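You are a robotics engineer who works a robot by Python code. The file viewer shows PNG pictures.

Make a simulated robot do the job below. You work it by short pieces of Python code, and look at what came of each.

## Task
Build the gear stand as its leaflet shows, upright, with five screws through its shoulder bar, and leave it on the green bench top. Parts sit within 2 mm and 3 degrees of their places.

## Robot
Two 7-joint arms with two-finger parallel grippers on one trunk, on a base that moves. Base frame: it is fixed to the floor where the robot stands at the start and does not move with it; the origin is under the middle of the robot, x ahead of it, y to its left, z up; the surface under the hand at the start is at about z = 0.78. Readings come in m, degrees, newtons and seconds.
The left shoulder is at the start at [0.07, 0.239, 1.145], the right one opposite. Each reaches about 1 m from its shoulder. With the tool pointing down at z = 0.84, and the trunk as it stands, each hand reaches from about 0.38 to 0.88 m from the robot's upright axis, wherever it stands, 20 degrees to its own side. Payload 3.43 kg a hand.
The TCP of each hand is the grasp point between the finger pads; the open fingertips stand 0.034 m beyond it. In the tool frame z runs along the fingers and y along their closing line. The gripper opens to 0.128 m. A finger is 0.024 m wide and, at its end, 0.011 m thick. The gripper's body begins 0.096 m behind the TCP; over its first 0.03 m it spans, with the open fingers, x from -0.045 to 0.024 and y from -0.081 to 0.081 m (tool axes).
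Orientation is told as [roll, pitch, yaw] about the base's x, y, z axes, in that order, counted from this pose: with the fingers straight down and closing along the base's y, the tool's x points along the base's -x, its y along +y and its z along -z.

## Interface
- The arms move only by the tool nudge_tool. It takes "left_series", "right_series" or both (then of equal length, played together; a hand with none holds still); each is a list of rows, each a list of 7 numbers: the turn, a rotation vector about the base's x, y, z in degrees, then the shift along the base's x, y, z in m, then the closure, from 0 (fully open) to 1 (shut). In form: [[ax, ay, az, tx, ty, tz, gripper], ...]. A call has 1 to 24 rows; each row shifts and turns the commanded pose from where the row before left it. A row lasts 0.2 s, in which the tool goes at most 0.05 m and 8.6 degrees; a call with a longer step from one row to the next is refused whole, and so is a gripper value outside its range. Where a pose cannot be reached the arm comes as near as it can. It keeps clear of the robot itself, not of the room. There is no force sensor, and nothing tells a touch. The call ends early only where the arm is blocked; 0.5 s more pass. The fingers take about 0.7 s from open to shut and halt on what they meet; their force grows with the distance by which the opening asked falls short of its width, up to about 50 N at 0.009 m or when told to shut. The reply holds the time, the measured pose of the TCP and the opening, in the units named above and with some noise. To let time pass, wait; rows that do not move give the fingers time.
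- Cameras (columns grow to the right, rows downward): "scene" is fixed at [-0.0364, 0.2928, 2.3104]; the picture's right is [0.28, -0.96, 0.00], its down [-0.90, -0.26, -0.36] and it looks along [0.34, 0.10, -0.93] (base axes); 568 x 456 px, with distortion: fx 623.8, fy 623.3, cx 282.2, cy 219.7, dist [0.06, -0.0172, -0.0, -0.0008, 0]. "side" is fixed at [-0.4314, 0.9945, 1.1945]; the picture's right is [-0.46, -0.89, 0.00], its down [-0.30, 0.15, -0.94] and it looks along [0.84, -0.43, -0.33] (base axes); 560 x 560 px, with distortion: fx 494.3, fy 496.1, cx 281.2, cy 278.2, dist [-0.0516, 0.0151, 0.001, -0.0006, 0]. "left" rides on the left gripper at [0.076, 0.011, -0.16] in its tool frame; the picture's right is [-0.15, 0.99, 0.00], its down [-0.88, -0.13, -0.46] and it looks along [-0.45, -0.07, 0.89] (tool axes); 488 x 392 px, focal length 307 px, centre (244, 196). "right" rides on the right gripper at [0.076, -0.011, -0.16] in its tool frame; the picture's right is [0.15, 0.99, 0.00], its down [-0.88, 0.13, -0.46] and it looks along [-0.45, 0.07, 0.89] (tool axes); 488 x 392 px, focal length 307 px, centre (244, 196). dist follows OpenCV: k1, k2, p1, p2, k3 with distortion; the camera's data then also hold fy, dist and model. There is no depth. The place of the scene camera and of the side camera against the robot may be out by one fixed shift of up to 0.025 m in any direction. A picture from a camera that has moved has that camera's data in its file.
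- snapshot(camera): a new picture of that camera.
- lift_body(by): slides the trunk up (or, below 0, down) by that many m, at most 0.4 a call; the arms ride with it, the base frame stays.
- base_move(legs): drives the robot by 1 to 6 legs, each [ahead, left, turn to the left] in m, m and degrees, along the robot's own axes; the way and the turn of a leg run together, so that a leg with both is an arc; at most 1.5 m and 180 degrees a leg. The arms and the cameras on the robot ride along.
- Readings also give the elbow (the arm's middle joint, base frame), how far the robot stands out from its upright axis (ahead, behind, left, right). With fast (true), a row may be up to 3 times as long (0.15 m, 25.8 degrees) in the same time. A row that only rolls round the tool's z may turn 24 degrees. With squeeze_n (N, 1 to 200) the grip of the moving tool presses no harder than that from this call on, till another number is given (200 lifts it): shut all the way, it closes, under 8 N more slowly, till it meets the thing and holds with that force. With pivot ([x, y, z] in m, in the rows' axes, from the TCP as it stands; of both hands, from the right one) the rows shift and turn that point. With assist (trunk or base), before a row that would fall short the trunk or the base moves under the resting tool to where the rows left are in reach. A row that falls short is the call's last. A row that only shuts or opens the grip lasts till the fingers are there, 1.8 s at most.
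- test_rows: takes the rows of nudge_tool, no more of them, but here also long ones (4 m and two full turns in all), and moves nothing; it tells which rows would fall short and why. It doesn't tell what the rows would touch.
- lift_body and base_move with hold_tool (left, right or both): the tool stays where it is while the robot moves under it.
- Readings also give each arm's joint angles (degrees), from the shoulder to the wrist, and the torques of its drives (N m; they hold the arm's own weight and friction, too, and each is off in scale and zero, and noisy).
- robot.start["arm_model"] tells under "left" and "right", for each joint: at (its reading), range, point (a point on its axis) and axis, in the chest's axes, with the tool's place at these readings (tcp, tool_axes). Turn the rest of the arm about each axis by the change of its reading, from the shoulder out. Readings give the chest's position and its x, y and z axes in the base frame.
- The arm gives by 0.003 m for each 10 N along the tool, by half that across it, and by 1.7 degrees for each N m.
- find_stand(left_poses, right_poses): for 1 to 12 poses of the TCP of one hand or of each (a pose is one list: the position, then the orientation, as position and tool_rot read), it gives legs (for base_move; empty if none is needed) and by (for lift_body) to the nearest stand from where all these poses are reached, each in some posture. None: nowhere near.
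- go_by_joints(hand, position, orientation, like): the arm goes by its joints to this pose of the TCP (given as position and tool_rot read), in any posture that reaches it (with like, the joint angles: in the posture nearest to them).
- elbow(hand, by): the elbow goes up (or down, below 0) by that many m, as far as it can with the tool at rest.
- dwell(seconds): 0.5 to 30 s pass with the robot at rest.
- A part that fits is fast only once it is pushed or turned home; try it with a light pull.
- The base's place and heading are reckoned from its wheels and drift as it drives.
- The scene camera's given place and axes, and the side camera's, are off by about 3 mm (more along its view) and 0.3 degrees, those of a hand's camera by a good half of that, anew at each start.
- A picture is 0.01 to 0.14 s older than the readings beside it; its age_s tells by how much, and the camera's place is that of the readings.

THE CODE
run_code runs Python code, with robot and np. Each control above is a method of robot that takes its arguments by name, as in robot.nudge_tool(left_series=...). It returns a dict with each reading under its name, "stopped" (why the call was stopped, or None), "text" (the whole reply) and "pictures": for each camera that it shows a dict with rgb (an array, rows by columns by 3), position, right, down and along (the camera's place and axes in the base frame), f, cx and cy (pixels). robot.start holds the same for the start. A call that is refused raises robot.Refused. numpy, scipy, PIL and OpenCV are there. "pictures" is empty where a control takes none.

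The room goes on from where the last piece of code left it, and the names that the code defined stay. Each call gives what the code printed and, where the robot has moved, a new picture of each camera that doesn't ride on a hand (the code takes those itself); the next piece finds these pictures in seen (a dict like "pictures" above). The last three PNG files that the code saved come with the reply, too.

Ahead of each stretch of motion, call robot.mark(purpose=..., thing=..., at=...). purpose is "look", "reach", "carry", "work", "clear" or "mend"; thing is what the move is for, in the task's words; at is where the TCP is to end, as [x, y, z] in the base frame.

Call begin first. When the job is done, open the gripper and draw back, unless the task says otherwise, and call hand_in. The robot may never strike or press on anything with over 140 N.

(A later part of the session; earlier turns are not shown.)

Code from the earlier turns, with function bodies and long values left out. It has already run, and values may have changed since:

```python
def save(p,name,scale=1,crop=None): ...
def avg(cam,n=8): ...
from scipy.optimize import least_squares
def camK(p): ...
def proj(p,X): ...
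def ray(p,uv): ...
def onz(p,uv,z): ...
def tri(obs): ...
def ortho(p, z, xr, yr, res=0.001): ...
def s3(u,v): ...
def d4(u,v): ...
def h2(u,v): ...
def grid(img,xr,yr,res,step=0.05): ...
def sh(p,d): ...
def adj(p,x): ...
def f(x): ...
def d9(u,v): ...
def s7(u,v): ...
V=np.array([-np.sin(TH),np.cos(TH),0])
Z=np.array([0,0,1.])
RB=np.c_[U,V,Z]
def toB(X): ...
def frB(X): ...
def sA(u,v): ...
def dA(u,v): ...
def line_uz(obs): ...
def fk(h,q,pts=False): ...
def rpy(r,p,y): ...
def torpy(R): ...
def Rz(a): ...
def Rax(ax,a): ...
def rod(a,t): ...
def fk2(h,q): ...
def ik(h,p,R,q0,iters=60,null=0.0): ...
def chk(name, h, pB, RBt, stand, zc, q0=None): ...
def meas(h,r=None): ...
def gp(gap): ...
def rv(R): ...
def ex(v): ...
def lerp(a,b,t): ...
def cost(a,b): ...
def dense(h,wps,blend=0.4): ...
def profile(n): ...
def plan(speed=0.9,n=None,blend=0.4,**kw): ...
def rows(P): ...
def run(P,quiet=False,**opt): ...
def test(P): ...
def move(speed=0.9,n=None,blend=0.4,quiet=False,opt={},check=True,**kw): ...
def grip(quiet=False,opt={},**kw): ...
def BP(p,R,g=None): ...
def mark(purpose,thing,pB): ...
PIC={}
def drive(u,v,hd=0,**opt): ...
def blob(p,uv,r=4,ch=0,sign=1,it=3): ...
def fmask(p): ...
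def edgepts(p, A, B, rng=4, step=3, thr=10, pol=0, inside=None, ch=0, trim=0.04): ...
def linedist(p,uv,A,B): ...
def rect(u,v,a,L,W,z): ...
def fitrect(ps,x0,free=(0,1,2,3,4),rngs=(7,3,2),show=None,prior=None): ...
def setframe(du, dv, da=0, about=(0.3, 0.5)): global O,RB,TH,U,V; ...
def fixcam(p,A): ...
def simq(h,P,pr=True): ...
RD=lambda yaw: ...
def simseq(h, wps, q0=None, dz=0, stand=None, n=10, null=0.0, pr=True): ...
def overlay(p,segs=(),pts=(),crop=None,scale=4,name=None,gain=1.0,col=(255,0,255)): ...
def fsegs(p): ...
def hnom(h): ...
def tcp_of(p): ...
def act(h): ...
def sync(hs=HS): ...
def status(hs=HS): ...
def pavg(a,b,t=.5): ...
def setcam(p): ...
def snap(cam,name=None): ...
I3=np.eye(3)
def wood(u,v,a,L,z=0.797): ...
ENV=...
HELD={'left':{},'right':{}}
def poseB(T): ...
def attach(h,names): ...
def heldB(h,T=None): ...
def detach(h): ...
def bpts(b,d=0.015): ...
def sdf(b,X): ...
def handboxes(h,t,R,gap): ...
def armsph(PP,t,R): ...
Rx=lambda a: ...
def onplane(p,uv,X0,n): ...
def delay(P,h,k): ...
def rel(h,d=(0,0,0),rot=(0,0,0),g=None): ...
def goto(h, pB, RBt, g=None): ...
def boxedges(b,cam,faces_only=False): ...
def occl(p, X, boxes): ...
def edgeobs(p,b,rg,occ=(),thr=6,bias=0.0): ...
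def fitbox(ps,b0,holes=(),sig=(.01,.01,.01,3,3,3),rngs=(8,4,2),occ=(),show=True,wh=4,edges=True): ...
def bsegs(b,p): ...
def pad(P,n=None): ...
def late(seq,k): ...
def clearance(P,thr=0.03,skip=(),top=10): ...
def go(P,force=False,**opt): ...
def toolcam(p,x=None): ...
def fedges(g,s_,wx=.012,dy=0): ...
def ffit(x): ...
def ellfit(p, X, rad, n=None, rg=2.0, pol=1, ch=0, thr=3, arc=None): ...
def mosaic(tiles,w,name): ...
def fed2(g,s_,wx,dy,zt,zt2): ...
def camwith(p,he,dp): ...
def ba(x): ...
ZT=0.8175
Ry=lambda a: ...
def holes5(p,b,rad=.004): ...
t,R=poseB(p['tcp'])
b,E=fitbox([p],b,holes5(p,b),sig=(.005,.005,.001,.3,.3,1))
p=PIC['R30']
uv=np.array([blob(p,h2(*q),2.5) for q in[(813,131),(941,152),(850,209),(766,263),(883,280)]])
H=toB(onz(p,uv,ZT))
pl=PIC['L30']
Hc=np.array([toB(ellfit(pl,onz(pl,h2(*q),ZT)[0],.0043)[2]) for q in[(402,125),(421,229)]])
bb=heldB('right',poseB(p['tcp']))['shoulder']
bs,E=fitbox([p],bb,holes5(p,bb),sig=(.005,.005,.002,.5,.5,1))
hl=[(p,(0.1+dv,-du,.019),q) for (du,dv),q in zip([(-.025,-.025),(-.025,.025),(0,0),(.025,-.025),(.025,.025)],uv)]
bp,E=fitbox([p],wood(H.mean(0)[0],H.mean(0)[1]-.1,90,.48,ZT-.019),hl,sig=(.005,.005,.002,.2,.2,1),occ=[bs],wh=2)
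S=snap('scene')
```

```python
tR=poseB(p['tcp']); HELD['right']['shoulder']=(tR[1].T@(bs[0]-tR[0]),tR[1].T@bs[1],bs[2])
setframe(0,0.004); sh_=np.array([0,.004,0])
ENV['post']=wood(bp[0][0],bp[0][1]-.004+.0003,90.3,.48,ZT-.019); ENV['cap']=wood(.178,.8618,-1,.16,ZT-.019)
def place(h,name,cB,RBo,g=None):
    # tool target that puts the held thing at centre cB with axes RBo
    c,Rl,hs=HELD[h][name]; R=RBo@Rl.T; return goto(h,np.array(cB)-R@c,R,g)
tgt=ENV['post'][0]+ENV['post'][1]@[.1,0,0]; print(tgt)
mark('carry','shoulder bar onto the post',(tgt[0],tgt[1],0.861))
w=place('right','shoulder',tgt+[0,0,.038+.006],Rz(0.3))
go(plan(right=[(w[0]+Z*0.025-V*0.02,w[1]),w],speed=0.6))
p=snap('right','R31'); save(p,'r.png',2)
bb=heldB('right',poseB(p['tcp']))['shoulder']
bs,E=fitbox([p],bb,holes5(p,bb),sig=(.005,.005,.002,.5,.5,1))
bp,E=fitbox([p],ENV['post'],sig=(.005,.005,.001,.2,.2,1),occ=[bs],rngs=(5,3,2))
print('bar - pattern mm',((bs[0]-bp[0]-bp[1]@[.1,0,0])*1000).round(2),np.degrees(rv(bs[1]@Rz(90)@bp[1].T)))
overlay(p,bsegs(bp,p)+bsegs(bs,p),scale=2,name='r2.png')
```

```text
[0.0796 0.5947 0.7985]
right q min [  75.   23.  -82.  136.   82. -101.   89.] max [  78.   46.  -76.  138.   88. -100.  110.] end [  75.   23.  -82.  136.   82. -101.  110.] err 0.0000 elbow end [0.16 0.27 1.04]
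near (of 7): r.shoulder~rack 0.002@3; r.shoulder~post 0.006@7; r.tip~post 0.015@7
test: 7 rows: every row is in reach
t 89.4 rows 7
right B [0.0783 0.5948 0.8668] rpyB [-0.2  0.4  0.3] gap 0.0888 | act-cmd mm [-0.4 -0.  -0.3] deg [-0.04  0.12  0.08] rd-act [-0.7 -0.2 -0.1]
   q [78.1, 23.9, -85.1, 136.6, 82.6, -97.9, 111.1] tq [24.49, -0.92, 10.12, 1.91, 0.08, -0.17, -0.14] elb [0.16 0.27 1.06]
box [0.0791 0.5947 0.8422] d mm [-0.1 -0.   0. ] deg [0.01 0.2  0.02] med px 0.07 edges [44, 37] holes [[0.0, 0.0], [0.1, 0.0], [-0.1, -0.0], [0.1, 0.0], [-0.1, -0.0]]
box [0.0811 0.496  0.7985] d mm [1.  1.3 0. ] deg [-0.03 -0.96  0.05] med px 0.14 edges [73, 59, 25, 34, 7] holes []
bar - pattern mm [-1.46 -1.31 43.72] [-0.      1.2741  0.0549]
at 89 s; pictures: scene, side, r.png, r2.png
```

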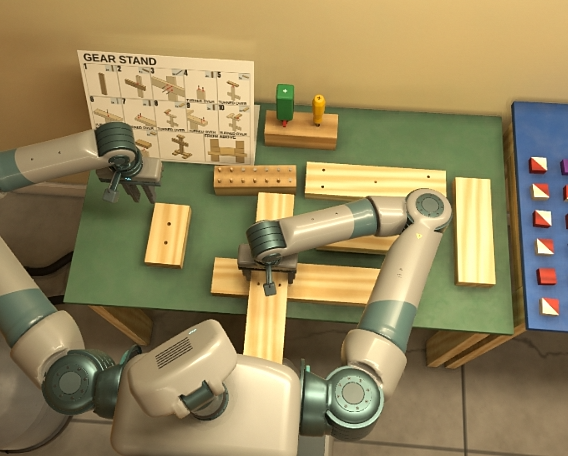

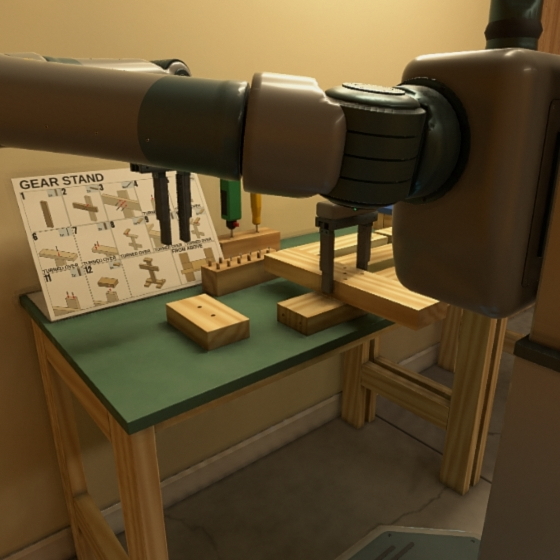

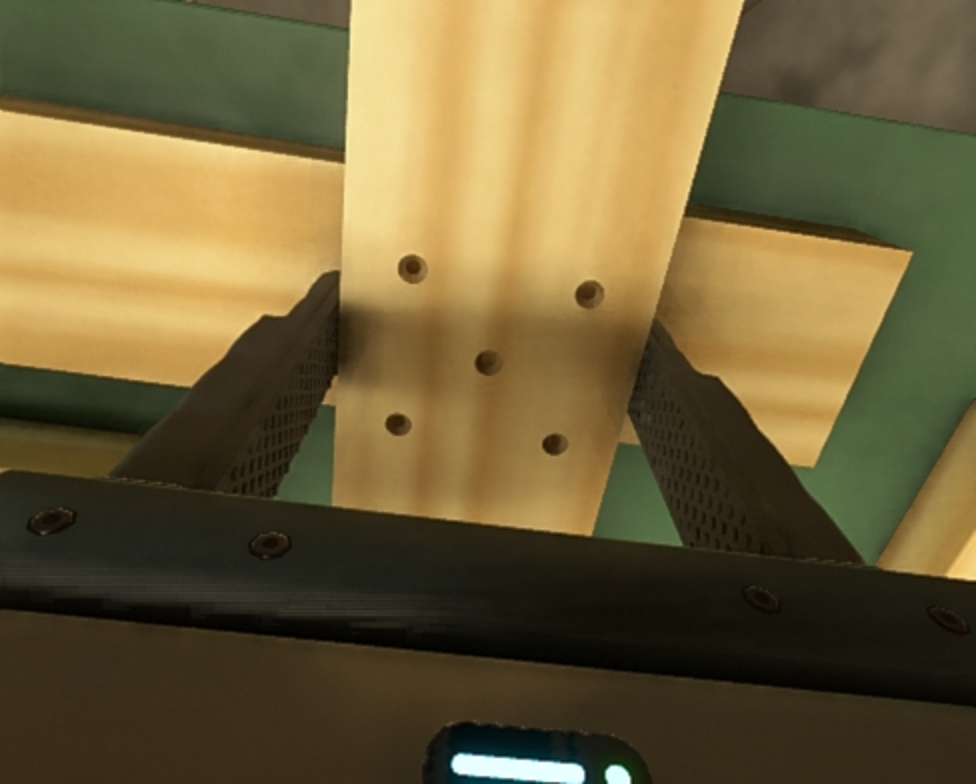

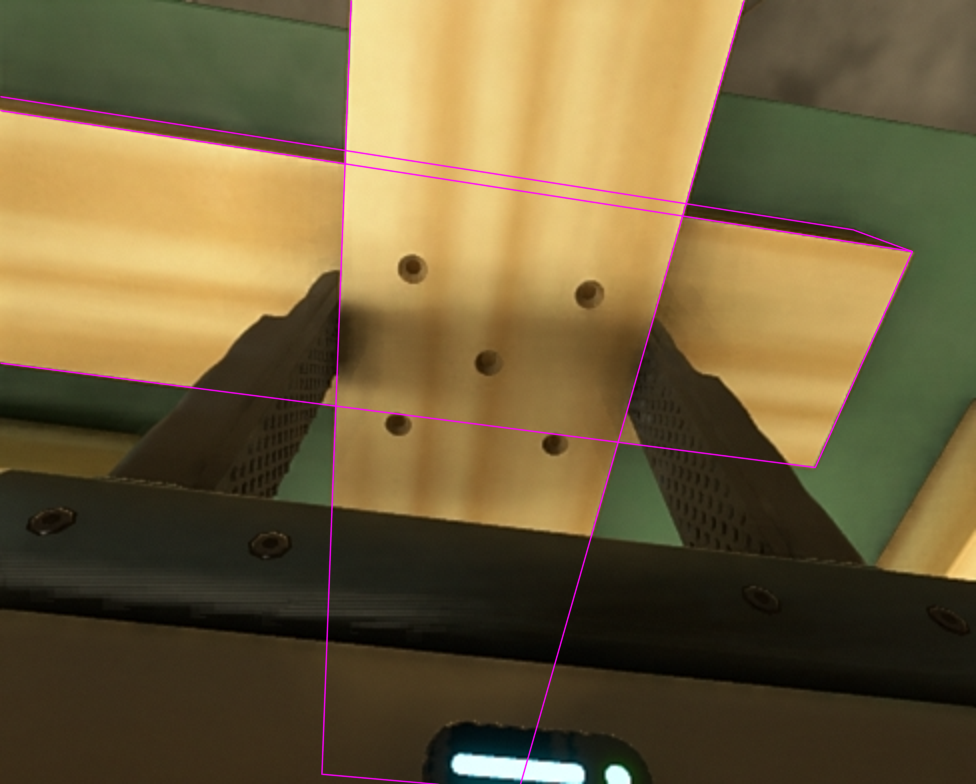

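```python
def topfit(ps,b0,holes=(),sig=(.005,.005,.001,.1,.1,1),rngs=(5,3,2),occ=(),side=1,ax=2,bias=None,wh=4,show=True,thr=6):
    # fit with the four edges of one face only; bright side grows by 'bias' px
    x=np.zeros(7); x[6]=.25; sg=np.r_[sig,.15 if bias is None else 1e-3]; x0=x.copy()
    if bias is not None: x[6]=x0[6]=bias
    mk=lambda x:(b0[0]+x[:3],ex(np.radians(x[3:6]))@b0[1],b0[2]); a1,a2=[k for k in range(3) if k!=ax]; C=np.zeros((4,3)); C[:,ax]=side; C[:,a1]=[1,-1,-1,1]; C[:,a2]=[1,1,-1,-1]; C=C*b0[2]
    for rg in rngs:
        c,R,hs=mk(x); E=[]
        for p in ps:
            for i in range(4):
                a,bb=c+R@C[i],c+R@C[(i+1)%4]; mid=frB(c+R@C.mean(0)); uv=edgepts(p,frB(a),frB(bb),rg,thr=thr,pol=1,inside=mid,step=2)
                if len(uv) and occ:
                    cc,v=ray(p,uv); cc=toB(cc);v=v@RB; d=(bb-a)/np.linalg.norm(bb-a); n=np.cross(v,d); t=(np.cross(a-cc,d)*n).sum(1)/(n*n).sum(1); uv=uv[~occl(p,cc+v*t[:,None],occ)]
                if len(uv)>2: E.append((p,i,uv,np.sign(linedist(p,proj(p,mid),frB(a),frB(bb))[0]) if (mid-p['position'])@p['along']>0.02 and np.abs(proj(p,mid)).max()<3000 else np.sign(np.cross(frB(a)-p['position'],frB(bb)-p['position'])@(mid-p['position']))))
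        def f(x):
            c,R,hs=mk(x)
            return np.concatenate([(linedist(p,uv,frB(c+R@C[i]),frB(c+R@C[(i+1)%4]))+sn*x[6])*min(1,4/np.sqrt(len(uv))) for p,i,uv,sn in E]+[wh*(proj(p,frB(c+R@np.array(X)))[0]-uv) for p,X,uv in holes]+[0.4*(x-x0)/sg])
        s=least_squares(f,x,loss='soft_l1',f_scale=0.4,x_scale=[.001]*3+[.3]*3+[.1]); x=s.x
    b=mk(x)
    if show: print('face',b[0],'d mm',(x[:3]*1000).round(1),'deg',x[3:6].round(2),'bias %.2f'%x[6],'med px %.2f'%np.median(np.abs(s.fun)),'edges',[(e[1],len(e[2])) for e in E])
    return b
p=PIC['R31']
bs=topfit([p],bs,holes5(p,bs),sig=(.005,.005,.002,.3,.3,1))
for sz in(.0003,.001,.003):
    bp=topfit([p],ENV['post'],sig=(.005,.005,sz,.1,.1,1),occ=[bs])
    print('bar - pattern mm',((bs[0]-bp[0]-bp[1]@[.1,0,0])*1000).round(2),np.degrees(rv(bs[1]@Rz(90)@bp[1].T)))
p0=PIC['R30']; bs0=heldB('right',poseB(p0['tcp']))['shoulder']
hl=[(p0,(0.1+dv,-du,.019),q) for (du,dv),q in zip([(-.025,-.025),(-.025,.025),(0,0),(.025,-.025),(.025,.025)],uv)]
b_=topfit([p0],ENV['post'],hl,sig=(.005,.005,.002,.1,.1,1),occ=[bs0]); print(b_[0]+b_[1]@[.1,0,0])
b_=topfit([p0],ENV['post'],sig=(.005,.005,.002,.1,.1,1),occ=[bs0])
```

```text
face [0.0792 0.5947 0.8419] d mm [ 0.1  0.  -0.2] deg [-0.03 -0.12 -0.01] bias 0.20 med px 0.04 edges [(0, 50), (2, 42)]
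face [0.0809 0.4955 0.7986] d mm [0.8 0.8 0.1] deg [-0.01 -0.    0.04] bias 0.35 med px 0.03 edges [(0, 73), (2, 26), (3, 48)]
bar - pattern mm [-1.1  -0.81 43.35] [-0.0511  0.196   0.0466]
face [0.0808 0.4953 0.7989] d mm [0.6 0.6 0.4] deg [-0.    0.01  0.04] bias 0.28 med px 0.03 edges [(0, 72), (2, 25), (3, 48)]
bar - pattern mm [-1.   -0.64 43.02] [-0.0573  0.1885  0.0495]
face [0.0808 0.4953 0.799 ] d mm [0.6 0.5 0.5] deg [-0.    0.01  0.04] bias 0.25 med px 0.03 edges [(0, 72), (2, 25), (3, 48)]
bar - pattern mm [-0.96 -0.56 42.89] [-0.0598  0.1852  0.0508]
face [0.0802 0.4947 0.799 ] d mm [ 0.  -0.   0.5] deg [0.05 0.02 0.01] bias 0.16 med px 0.02 edges [(0, 39), (2, 115)]
[0.0796 0.5947 0.7991]
face [0.0802 0.4947 0.7986] d mm [0.1 0.  0.1] deg [ 0.01 -0.   -0.  ] bias 0.25 med px 0.02 edges [(0, 39), (2, 115)]
at 89 s; pictures: none, as the robot has not moved
```

```python
move(right=[rel('right',(0.001,0.0006,-0.002),(0,-.1,-.05)),rel('right',(0.001,0.0006,-0.0058),(0,-.1,-.05))],n=4,check=False)
def barcheck(name):
    p=snap('right',name); bb=heldB('right',poseB(p['tcp']))['shoulder'] if 'shoulder' in HELD['right'] else ENV['shoulder']
    bs=topfit([p],bb,holes5(p,bb),sig=(.005,.005,.002,.3,.3,1),show=False); bp=topfit([p],ENV['post'],sig=(.005,.005,.002,.1,.1,1),occ=[bs],show=False)
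    print('bar',bs[0],'bar - pattern mm',((bs[0]-bp[0]-bp[1]@[.1,0,0])*1000).round(2),np.degrees(rv(bs[1]@Rz(90)@bp[1].T))); return bs,bp
bs,bp=barcheck('R32')
```

```text
t 90.4 rows 4
right B [0.0809 0.5949 0.8626] rpyB [-0.2  0.3  0.3] gap 0.0888 | act-cmd mm [ 1.2 -0.5  1.2] deg [-0.    0.2   0.13] rd-act [-0.2  0.1  0.7]
   q [77.7, 23.9, -85.5, 136.2, 81.9, -97.7, 110.6] tq [24.31, -1.24, 9.89, 1.54, -0.04, 0.08, 0.01] elb [0.16 0.27 1.06]
bar [0.0818 0.5948 0.8377] bar - pattern mm [ 0.96  0.31 38.74] [-0.0241  0.1228  0.0744]
at 90 s; pictures: scene, side
```

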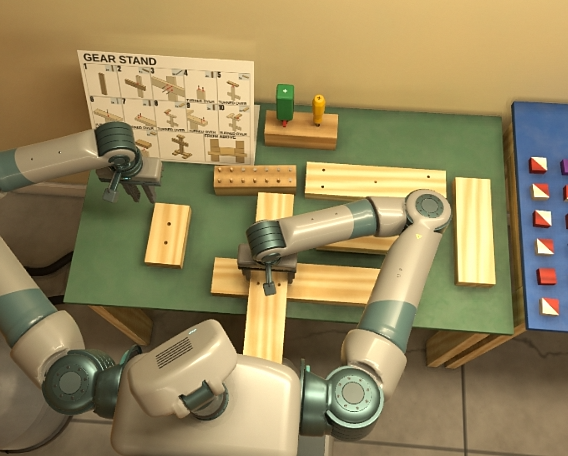

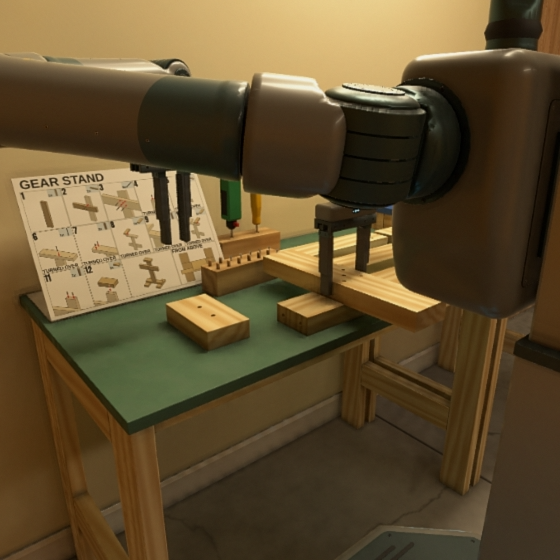

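```python
move(right=[rel('right',(-0.0008,-0.0002,-0.0005),(0,0,-.05))],n=2,check=False)
bs,bp=barcheck('R33')
```

```text
t 91.2 rows 2
right B [0.0793 0.596  0.8622] rpyB [-0.2  0.2  0.4] gap 0.0888 | act-cmd mm [0.4 0.8 1.4] deg [-0.08  0.04  0.26] rd-act [-0.2 -0.9  0.7]
   q [77.7, 23.8, -85.6, 136.4, 81.7, -97.8, 110.8] tq [22.6, 0.37, 8.74, 2.26, 0.09, -0.15, -0.08] elb [0.17 0.27 1.06]
bar [0.0803 0.5959 0.8373] bar - pattern mm [ 0.4   0.6  38.33] [-0.1287 -0.0196  0.0856]
at 91 s; pictures: scene, side
```

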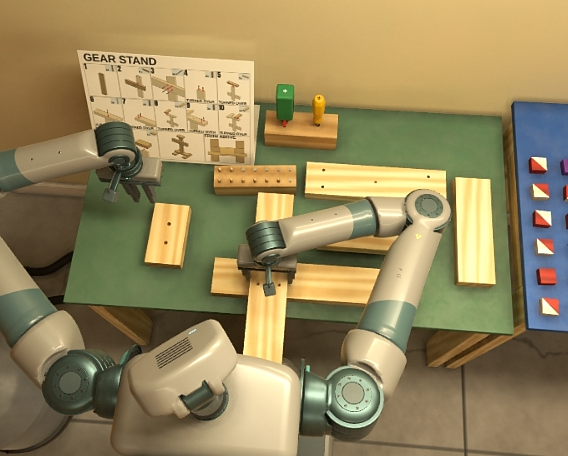

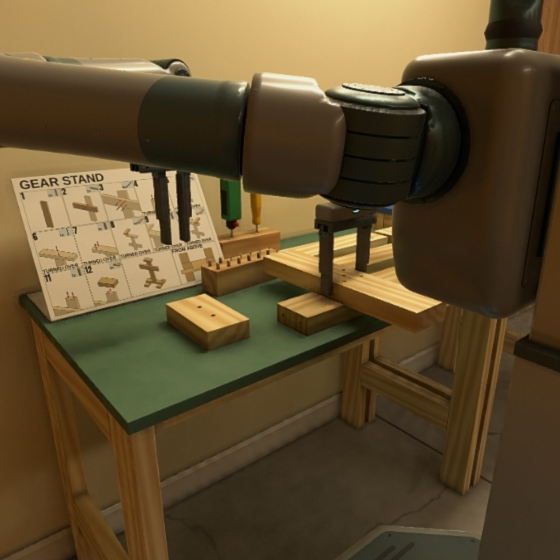

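```python
move(right=[rel('right',(-0.0004,-0.0007,0),(0,0,-.03))],n=2,check=False)
bs,bp=barcheck('R34')
for n in('R31','R32','R33','R34'):
    p=PIC[n]; q=toolcam(p); q['mask']=fmask(p)
    # raw pixel position of the post's end edge and far edge
    e1=edgepts(p,frB((.05,.735,ZT)),frB((.11,.735,ZT)),4,pol=1,inside=frB((.08,.7,ZT))); e2=edgepts(p,frB((.0365,.43,ZT)),frB((.036,.52,ZT)),4,pol=1,inside=frB((.08,.5,ZT)))
    print(n,np.polyval(np.polyfit(e1[:,1],e1[:,0],1),180).round(2),np.polyval(np.polyfit(e2[:,0],e2[:,1],1),80).round(2))
```

```text
t 91.8 rows 2
right B [0.0787 0.596  0.862 ] rpyB [-0.2  0.2  0.4] gap 0.0888 | act-cmd mm [0.3 1.5 1.1] deg [-0.1   0.06  0.26] rd-act [-0.2 -0.5  0.4]
   q [77.7, 23.9, -85.6, 136.4, 81.8, -97.8, 110.8] tq [22.26, -0.26, 9.14, 2.08, 0.06, 0.01, -0.12] elb [0.17 0.27 1.06]
bar [0.0797 0.5959 0.8371] bar - pattern mm [ 0.14  0.1  38.38] [-0.1478  0.0009  0.1324]
R31 431.08 67.1
R32 433.96 64.78
R33 434.2 65.65
R34 434.9 65.94
at 92 s; pictures: scene, side
```

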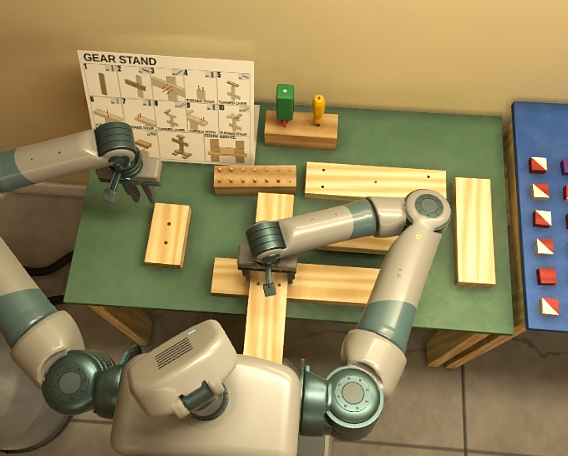

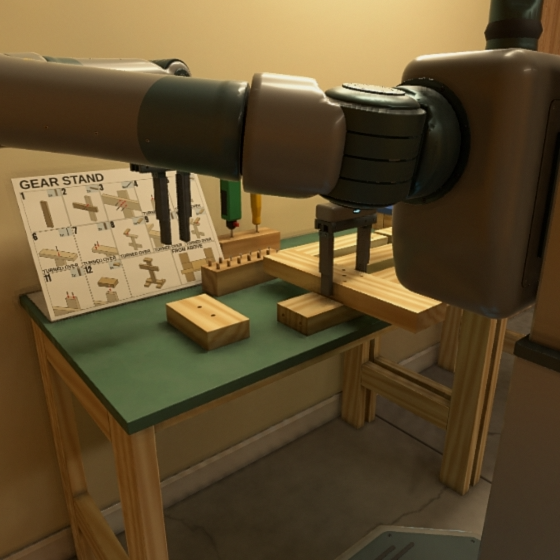

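```python
mark('clear','shoulder bar',(0.13,0.37,0.98))
HELD['right']={}; ENV['shoulder']=(np.array([0.0797,0.5952,ZT+.019]),Rz(.4),bs[2])
grip(right=0.1); bs,bp=barcheck('R35')
# rack from earlier left picture
pl=PIC['L30']; overlay(pl,crop=(0,190,180,310),scale=7,name='l.png')
```

```text
t 92.4 rows 1
right B [0.0786 0.5943 0.8615] rpyB [-0.3  0.2 -0.1] gap 0.1151 | act-cmd mm [ 0.1 -0.2  0.7] deg [-0.12  0.08 -0.22] rd-act [-0.6  0.8  0.5]
   q [77.6, 24.0, -85.7, 136.5, 81.6, -97.9, 111.2] tq [21.71, 0.29, 7.28, 1.44, -0.05, 0.03, -0.23] elb [0.17 0.27 1.06]
bar [0.0796 0.5945 0.8371] bar - pattern mm [-0.5  -0.56 38.55] [-0.1302  0.0074  0.1058]
at 92 s; pictures: scene, side, l.png
```

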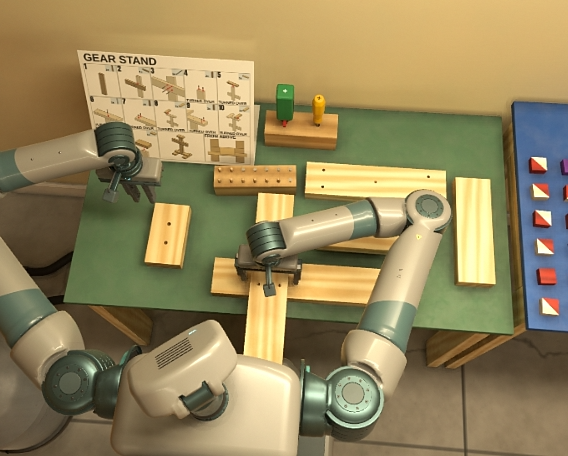

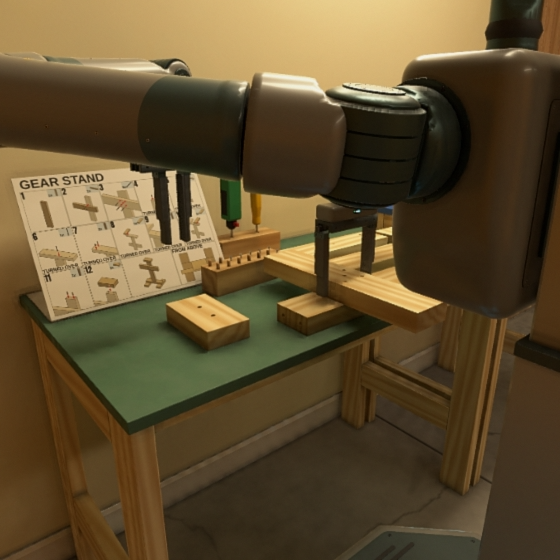

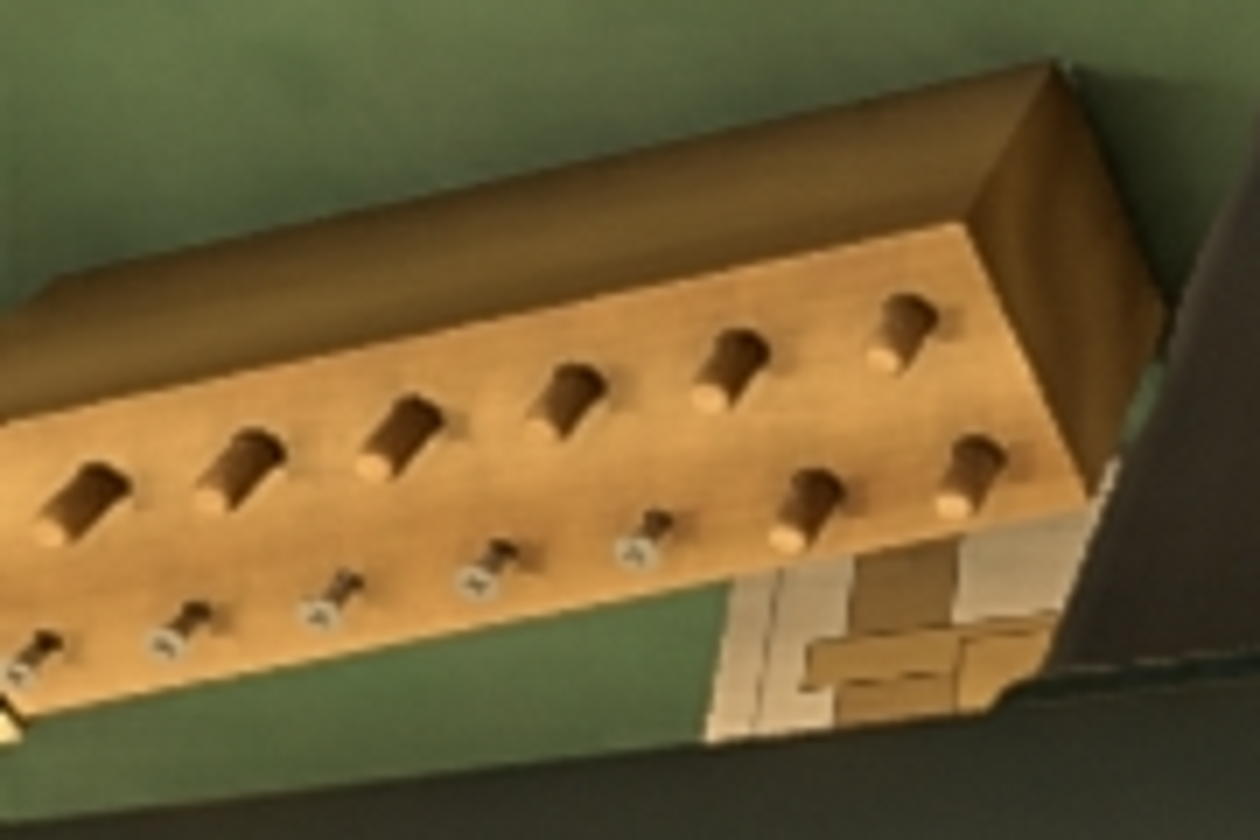

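```python
ENV['shoulder']=(np.array([0.0797,0.5945,ZT+.019]),Rz(.4),bs[2])
def cr(u,v,x0,y0,s): return ((u+.5)/s+x0-.5,(v+.5)/s+y0-.5)
r1=sh(PIC['R1'],V*0.004)
def rr(u,v): a=cr(u,v,0,110,4); return (487-a[0],391-a[1])
for n,a,b_ in [('s0',rr(904,585),(18,672)),('s1',rr(821,580),(167,643)),('s2',rr(738,575),(319,611)),('s3',rr(655,571),(477,582)),('s4',rr(574,567),(636,549)),('dB1',rr(488,557),(788,540)),('dB0',rr(406,553),(954,502)),
   ('dF0',rr(383,637),(886,357)),('dF1',rr(469,643),(711,398)),('dF3',rr(640,655),(374,465)),('dF5',rr(813,664),(52,531)),('rack FL',rr(345,683),(960,224)),('rack BL',rr(390,521),(1090,503))]:
    X,e=tri([(r1,a),(pl,cr(*b_,0,190,7))]); print(n,toB(X),e)
X,e=tri([(r1,rr(897,670)),(sh(PIC['L23'],V*0.004),h2(342,436))]); print('s5',toB(X),e)
```

```text
s0 [0.3647 0.5674 0.8469] [0.0003, 0.0003]
s1 [0.3621 0.5971 0.8474] [0.0003, 0.0003]
s2 [0.3594 0.6269 0.8476] [0.0005, 0.0005]
s3 [0.3568 0.6569 0.8478] [0.0001, 0.0001]
s4 [0.3543 0.6864 0.8473] [0.0, 0.0]
dB1 [0.3524 0.7161 0.8524] [0.0003, 0.0003]
dB0 [0.3496 0.7459 0.8517] [0.0001, 0.0001]
dF0 [0.3198 0.7437 0.851 ] [0.0003, 0.0003]
dF1 [0.3224 0.7133 0.8516] [0.0007, 0.0007]
dF3 [0.3269 0.6534 0.8516] [0.0007, 0.0007]
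dF5 [0.3323 0.5936 0.8511] [0.0004, 0.0004]
rack FL [0.3043 0.7572 0.8387] [0.0001, 0.0001]
rack BL [0.3632 0.7624 0.8392] [0.0004, 0.0004]
s5 [0.335  0.5649 0.8485] [0.0005, 0.0005]
at 92 s; pictures: none, as the robot has not moved
```

```python
ZR=0.839
RK0=np.array([0.3647,0.5672]); RKv=Rz(4.9)[:2,1]*0.03; RKu=Rz(4.9)[:2,0]*0.03
def rack(i,front=False): return RK0+i*RKv-(RKu if front else 0)
ENV['rack']=(np.r_[rack(3)-RKu/2,0.8095],Rz(4.9),np.array([.03,.105,.0295]))
for i in range(7):
    for fr in(0,1): ENV['peg%s%d_'%('BF'[fr],i)]=(np.r_[rack(i,fr),.845],I3,np.array([.004,.004,.007]))
mark('reach','first screw',(*rack(4),0.893))
Pr=plan(right=[rel('right',(0,0,0.07)),BP((0.13,0.37,0.98),Rx(20)@RD(55))],speed=0.8)['right']
Pl=plan(left=[BP((0.33,0.72,0.95),RD(3),gp(0.019)),BP((*rack(4),0.893),RD(4.9),gp(0.019))],speed=0.7)['left']
go(pad({'right':Pr,'left':late(Pl,3)}))
p=snap('left','L36'); save(p,'l.png',2); save(snap('right','R36'),'r.png',2)
overlay(p,pts=[frB((*rack(i),.8475)) for i in range(7)],crop=(170,120,320,230),scale=8,name='l2.png')
```

```text
left q min [ 91.  17. -94.  84.  92. -93.  70.] max [100.  50. -90. 120.  99. -86.  74.] end [ 91.  17. -94.  84.  92. -86.  72.] err 0.0001 elbow end [0.19 0.98 1.15]
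right q min [ 76.  23. -86. 131.  82. -99.   6.] max [ 84.  70. -62. 141. 106. -87. 112.] end [ 76.  70. -62. 131. 106. -87.   6.] err 0.0000 elbow end [-0.06  0.02  1.11]
near (of 13): l.tip~pegB4_ 0.012@13; l.tip~pegB5_ 0.012@13; l.tip~pegB3_ 0.012@13; r.tip~shoulder 0.013@1; l.tip~pegF4_ 0.016@13; l.tip~pegF3_ 0.016@13; l.tip~pegF5_ 0.017@13; l.tip~rack 0.020@13; r.tip~post 0.026@1
test: 13 rows: every row is in reach
t 96.4 rows 13
right B [0.1299 0.3695 0.9809] rpyB [ 12.1 -16.4  53. ] gap 0.1151 | act-cmd mm [-0.1 -0.5  0.9] deg [ 0.28  0.19 -0.25] rd-act [-1. -0.  0.]
   q [75.7, 70.6, -61.1, 131.6, 106.5, -86.9, 6.7] tq [15.0, 2.88, 8.22, -0.8, 0.19, 0.25, -0.13] elb [-0.06  0.02  1.12]
left B [0.3553 0.6848 0.8927] rpyB [ 0.2 -0.3  4.9] gap 0.0194 | act-cmd mm [ 0.9 -2.  -0.3] deg [ 0.22 -0.26  0.03] rd-act [ 0.3 -0.5 -0.1]
   q [91.3, 16.6, -93.7, 84.3, 91.1, -86.7, 72.9] tq [28.74, 1.53, 13.5, -1.25, 0.15, -0.16, -0.04] elb [0.19 0.98 1.15]
at 96 s; pictures: scene, side, l.png, r.png, l2.png
```

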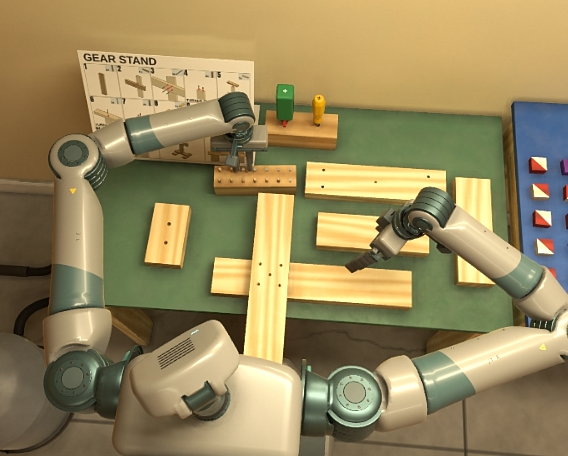

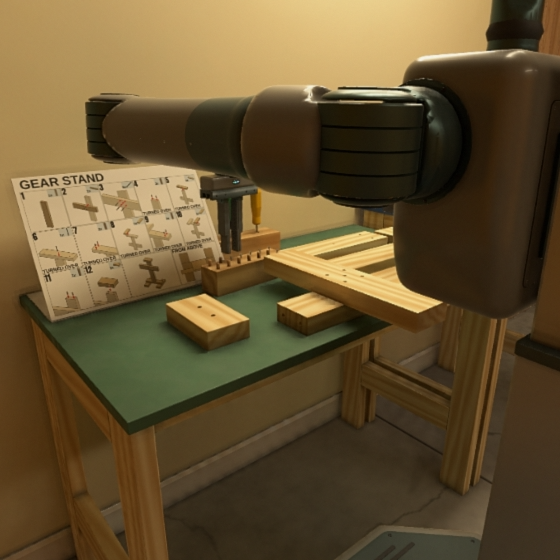

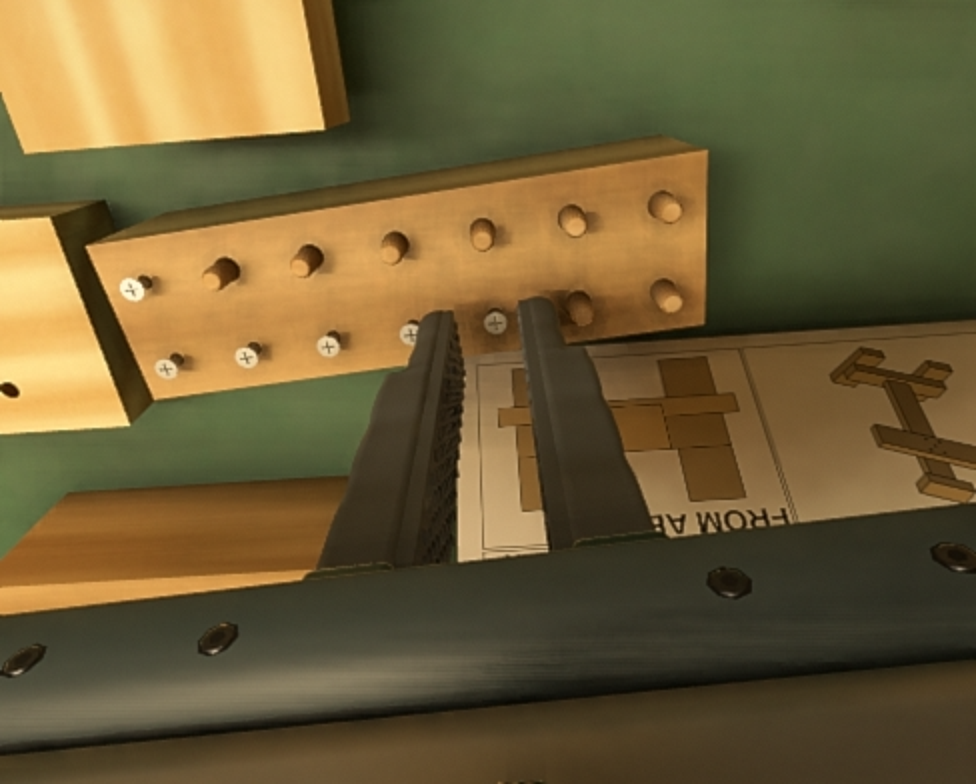

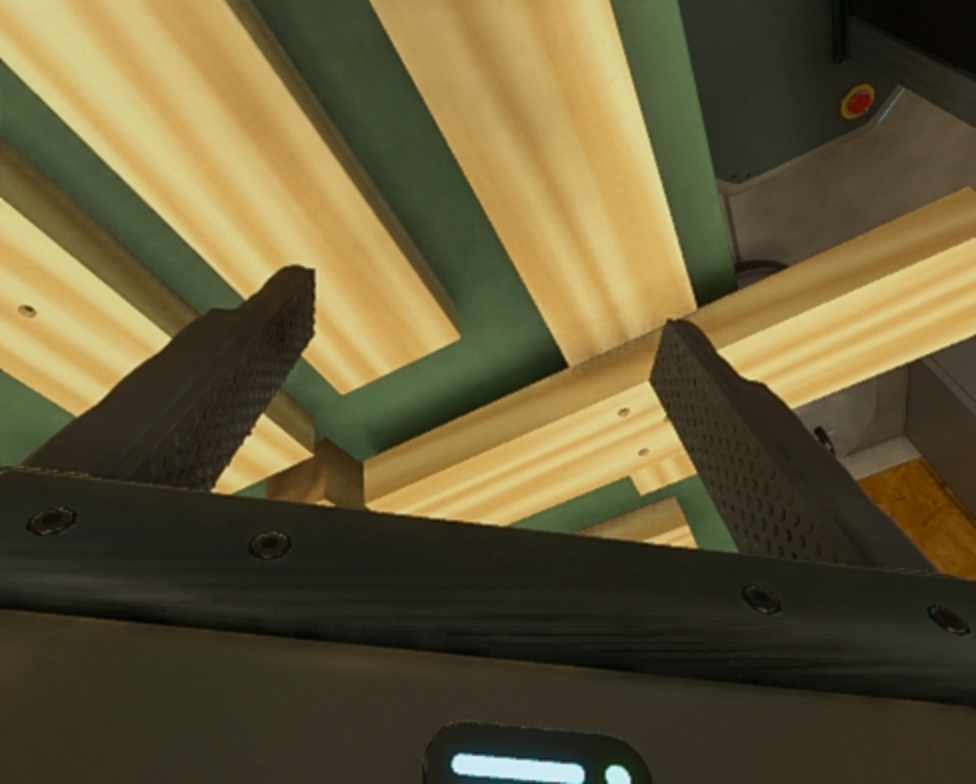

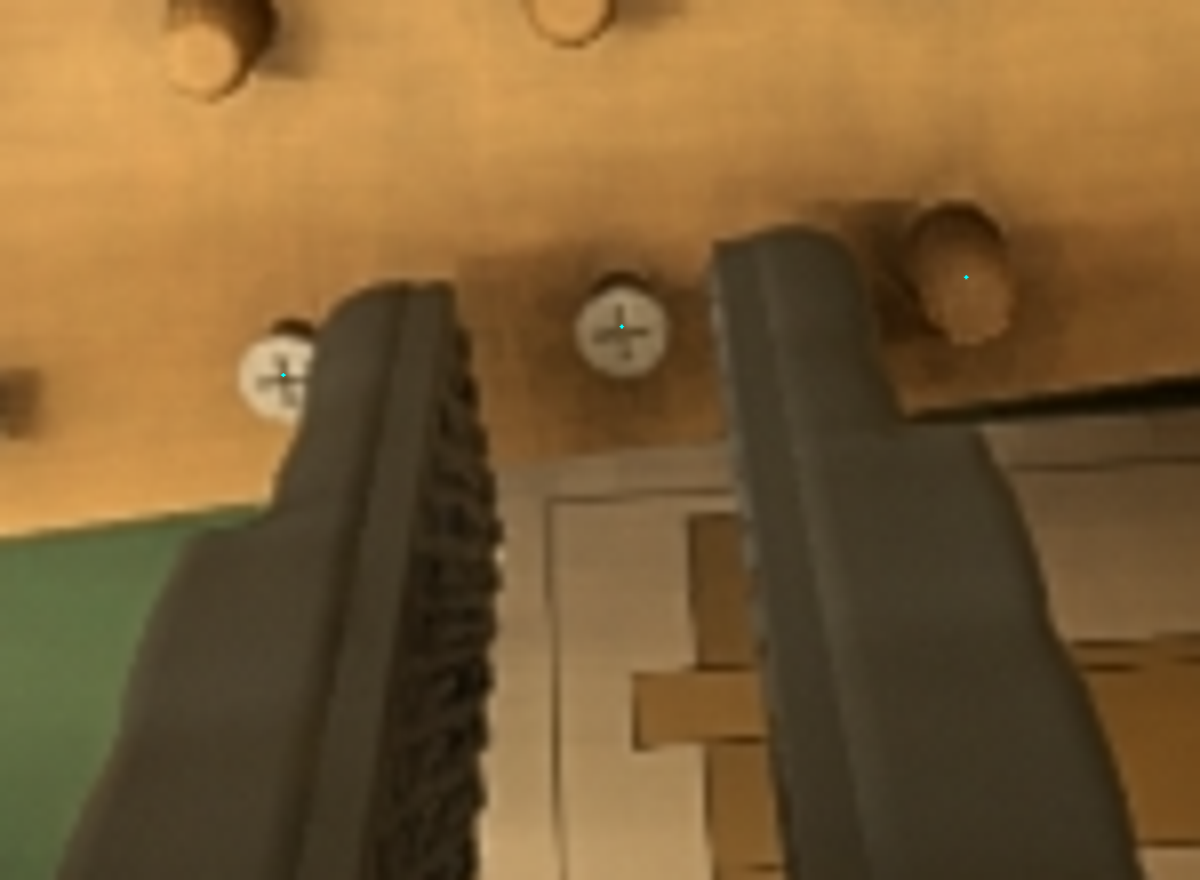

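```python
def head(p,XB,rad=.004):
    e=ellfit(p,frB(XB),rad,ch=2,pol=-1,rg=2.5); return e
Hs=[]
for i,fr in[(0,0),(1,0),(2,0),(4,0),(0,1)]:
    e=head(p,(*rack(i,fr),.848)); Hs.append(toB(e[2])); print(i,fr,toB(e[2]),'rad %.2f sd %.2f'%(e[1]*1000,e[3]*1000))
Hs=np.array(Hs); pitch=np.linalg.norm(Hs[3]-Hs[0])/4; zc=toB(p['position'])[2]; print('pitch',pitch,'-> z',zc-(zc-.848)*.03/pitch)
rb=topfit([p],(ENV['rack'][0],ENV['rack'][1],np.array([.03,.105,.0295])),sig=(.005,.005,.003,.1,.1,1)); print(rb[0][2]+.0295)
t,R=poseB(p['tcp']); print('head in tool',(Hs[3]-t)@R)
```

```text
0 0 [0.3647 0.5677 0.848 ] rad 3.90 sd 0.11
1 0 [0.3621 0.5975 0.848 ] rad 3.94 sd 0.08
2 0 [0.3598 0.6272 0.848 ] rad 3.91 sd 0.06
4 0 [0.3549 0.6868 0.848 ] rad 3.93 sd 0.07
0 1 [0.3349 0.5652 0.848 ] rad 3.96 sd 0.08
pitch 0.02987414467756531 -> z 0.8471553973907062
face [0.3426 0.6557 0.809 ] d mm [ 0.6  0.1 -0.5] deg [ 0.02 -0.   -0.18] bias 0.17 med px 0.03 edges [(0, 37), (1, 100), (2, 36), (3, 54)]
0.8385079944858431
head in tool [0.0005 0.0019 0.0447]
at 96 s; pictures: none, as the robot has not moved
```

```python
ZR=.8385; ZH=.8475
d=Hs[3]-t
move(left=[rel('left',(d[0],d[1],-0.006)),rel('left',(d[0],d[1],0.8748-t[2]))],n=4,check=False)
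p=snap('left','L37'); e=head(p,(*Hs[3][:2],ZH)); t,R=poseB(p['tcp']); print('head in tool',(toB(e[2])-t)@R)
grip(left=1.0,opt=dict(squeeze_n=20))
p=snap('left','L38'); overlay(p,crop=(190,120,300,230),scale=8,name='l2.png',gain=1.5)
```

```text
t 97.6 rows 4
left B [0.3541 0.6891 0.8748] rpyB [ 0.2 -0.2  4.9] gap 0.0194 | act-cmd mm [ 0.1  0.3 -0.3] deg [ 0.24 -0.2   0.03] rd-act [ 0.4 -0.1  0.4]
   q [89.8, 17.1, -94.2, 84.8, 89.7, -85.6, 72.9] tq [29.06, 1.63, 13.16, -1.39, 0.08, -0.06, -0.12] elb [0.19 0.99 1.14]
head in tool [-0.0009 -0.0026  0.0273]
t 98.6 rows 1
left B [0.354  0.6887 0.875 ] rpyB [ 0.2 -0.2  4.9] gap 0.0064 | act-cmd mm [ 0.  -0.1 -0.2] deg [ 0.18 -0.16 -0.04] rd-act [ 0.5 -0.3  0.3]
   q [89.8, 17.1, -94.2, 84.7, 89.8, -85.7, 72.8] tq [28.67, 2.98, 13.04, -1.27, 0.02, -0.5, -0.07] elb [0.19 0.99 1.14]
at 99 s; pictures: scene, side, l2.png
```

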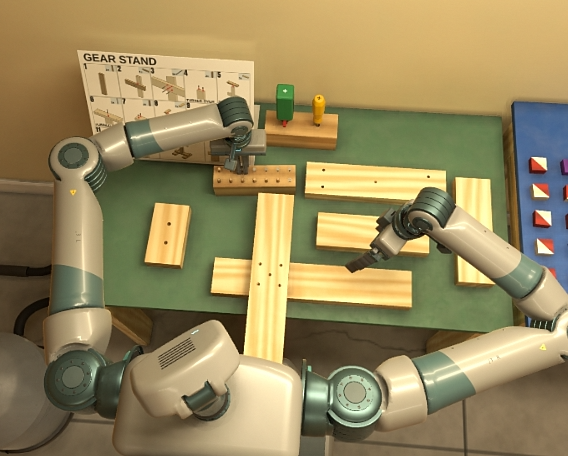

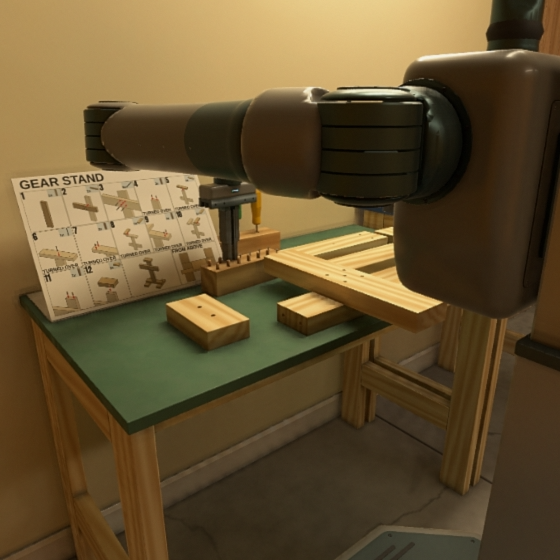

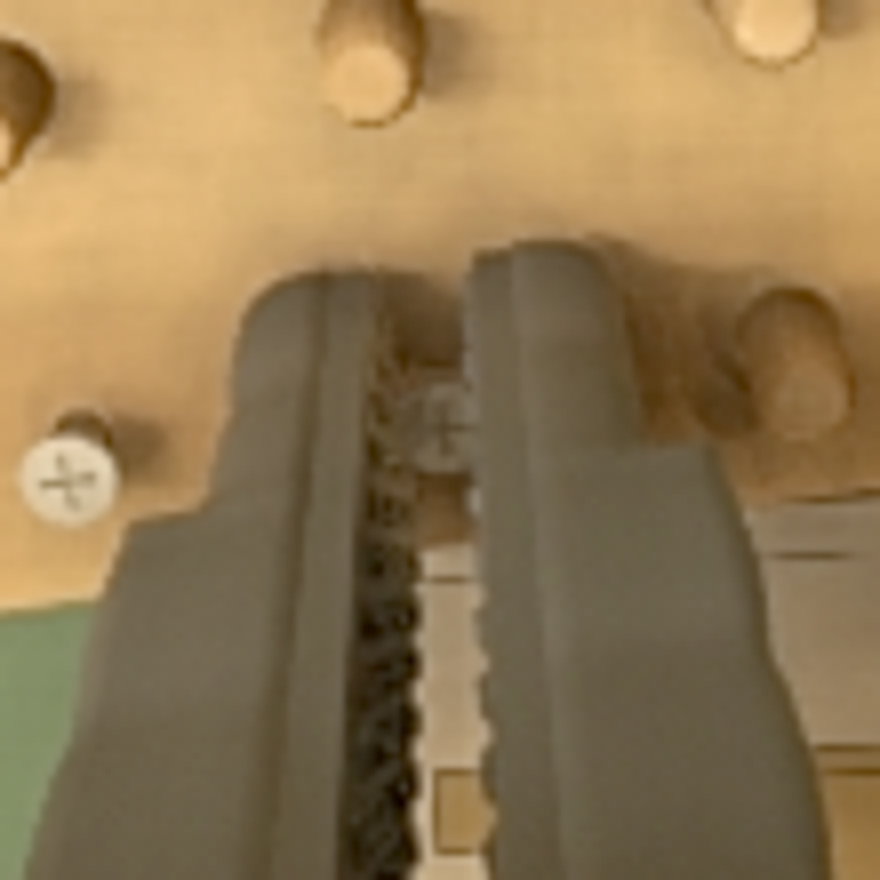

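```python
SH=lambda a,b_:ENV['shoulder'][0]+ENV['shoulder'][1]@[a,b_,.019]
h0=SH(-.025,-.025); mark('carry','first screw into the shoulder bar',(h0[0],h0[1],0.91))
ENV.pop('pegB4_')
go(plan(left=[rel('left',(0,0,0.05)),rel('left',(0,0,0.115)),BP((h0[0]+.03,h0[1]+.01,0.985),RD(4.9)),BP((h0[0],h0[1],0.965),RD(4.9))],speed=0.75))
p=snap('left','L39'); save(p,'l.png',2); overlay(p,crop=(190,90,300,200),scale=8,name='l2.png',gain=1.3); save(snap('right','R39'),'r.png',2)
```

```text
left q min [ 89.   3. -94.  83.  90. -93.  72.] max [101.  17. -87. 123. 101. -85. 125.] end [100.   3. -89. 123.  99. -86. 125.] err 0.0001 elbow end [0.2  0.88 1.22]
near (of 13): l.tip~pegB5_ 0.014@1; l.tip~pegF4_ 0.015@1; l.tip~pegB3_ 0.017@1; l.tip~pegF5_ 0.018@1; l.tip~rack 0.019@1; l.tip~pegF3_ 0.020@1
test: 13 rows: every row is in reach
t 102.1 rows 13
left B [0.0572 0.5708 0.9675] rpyB [-0.  -0.1  4.9] gap 0.0064 | act-cmd mm [2.3 1.4 2.5] deg [-0.02 -0.09  0.04] rd-act [0.3 0.5 0.3]
   q [100.4, 2.3, -89.0, 122.8, 99.1, -85.6, 125.5] tq [21.81, 2.58, 12.51, -2.18, 0.17, -0.08, -0.05] elb [0.19 0.88 1.22]
at 102 s; pictures: scene, side, l.png, l2.png, r.png
```

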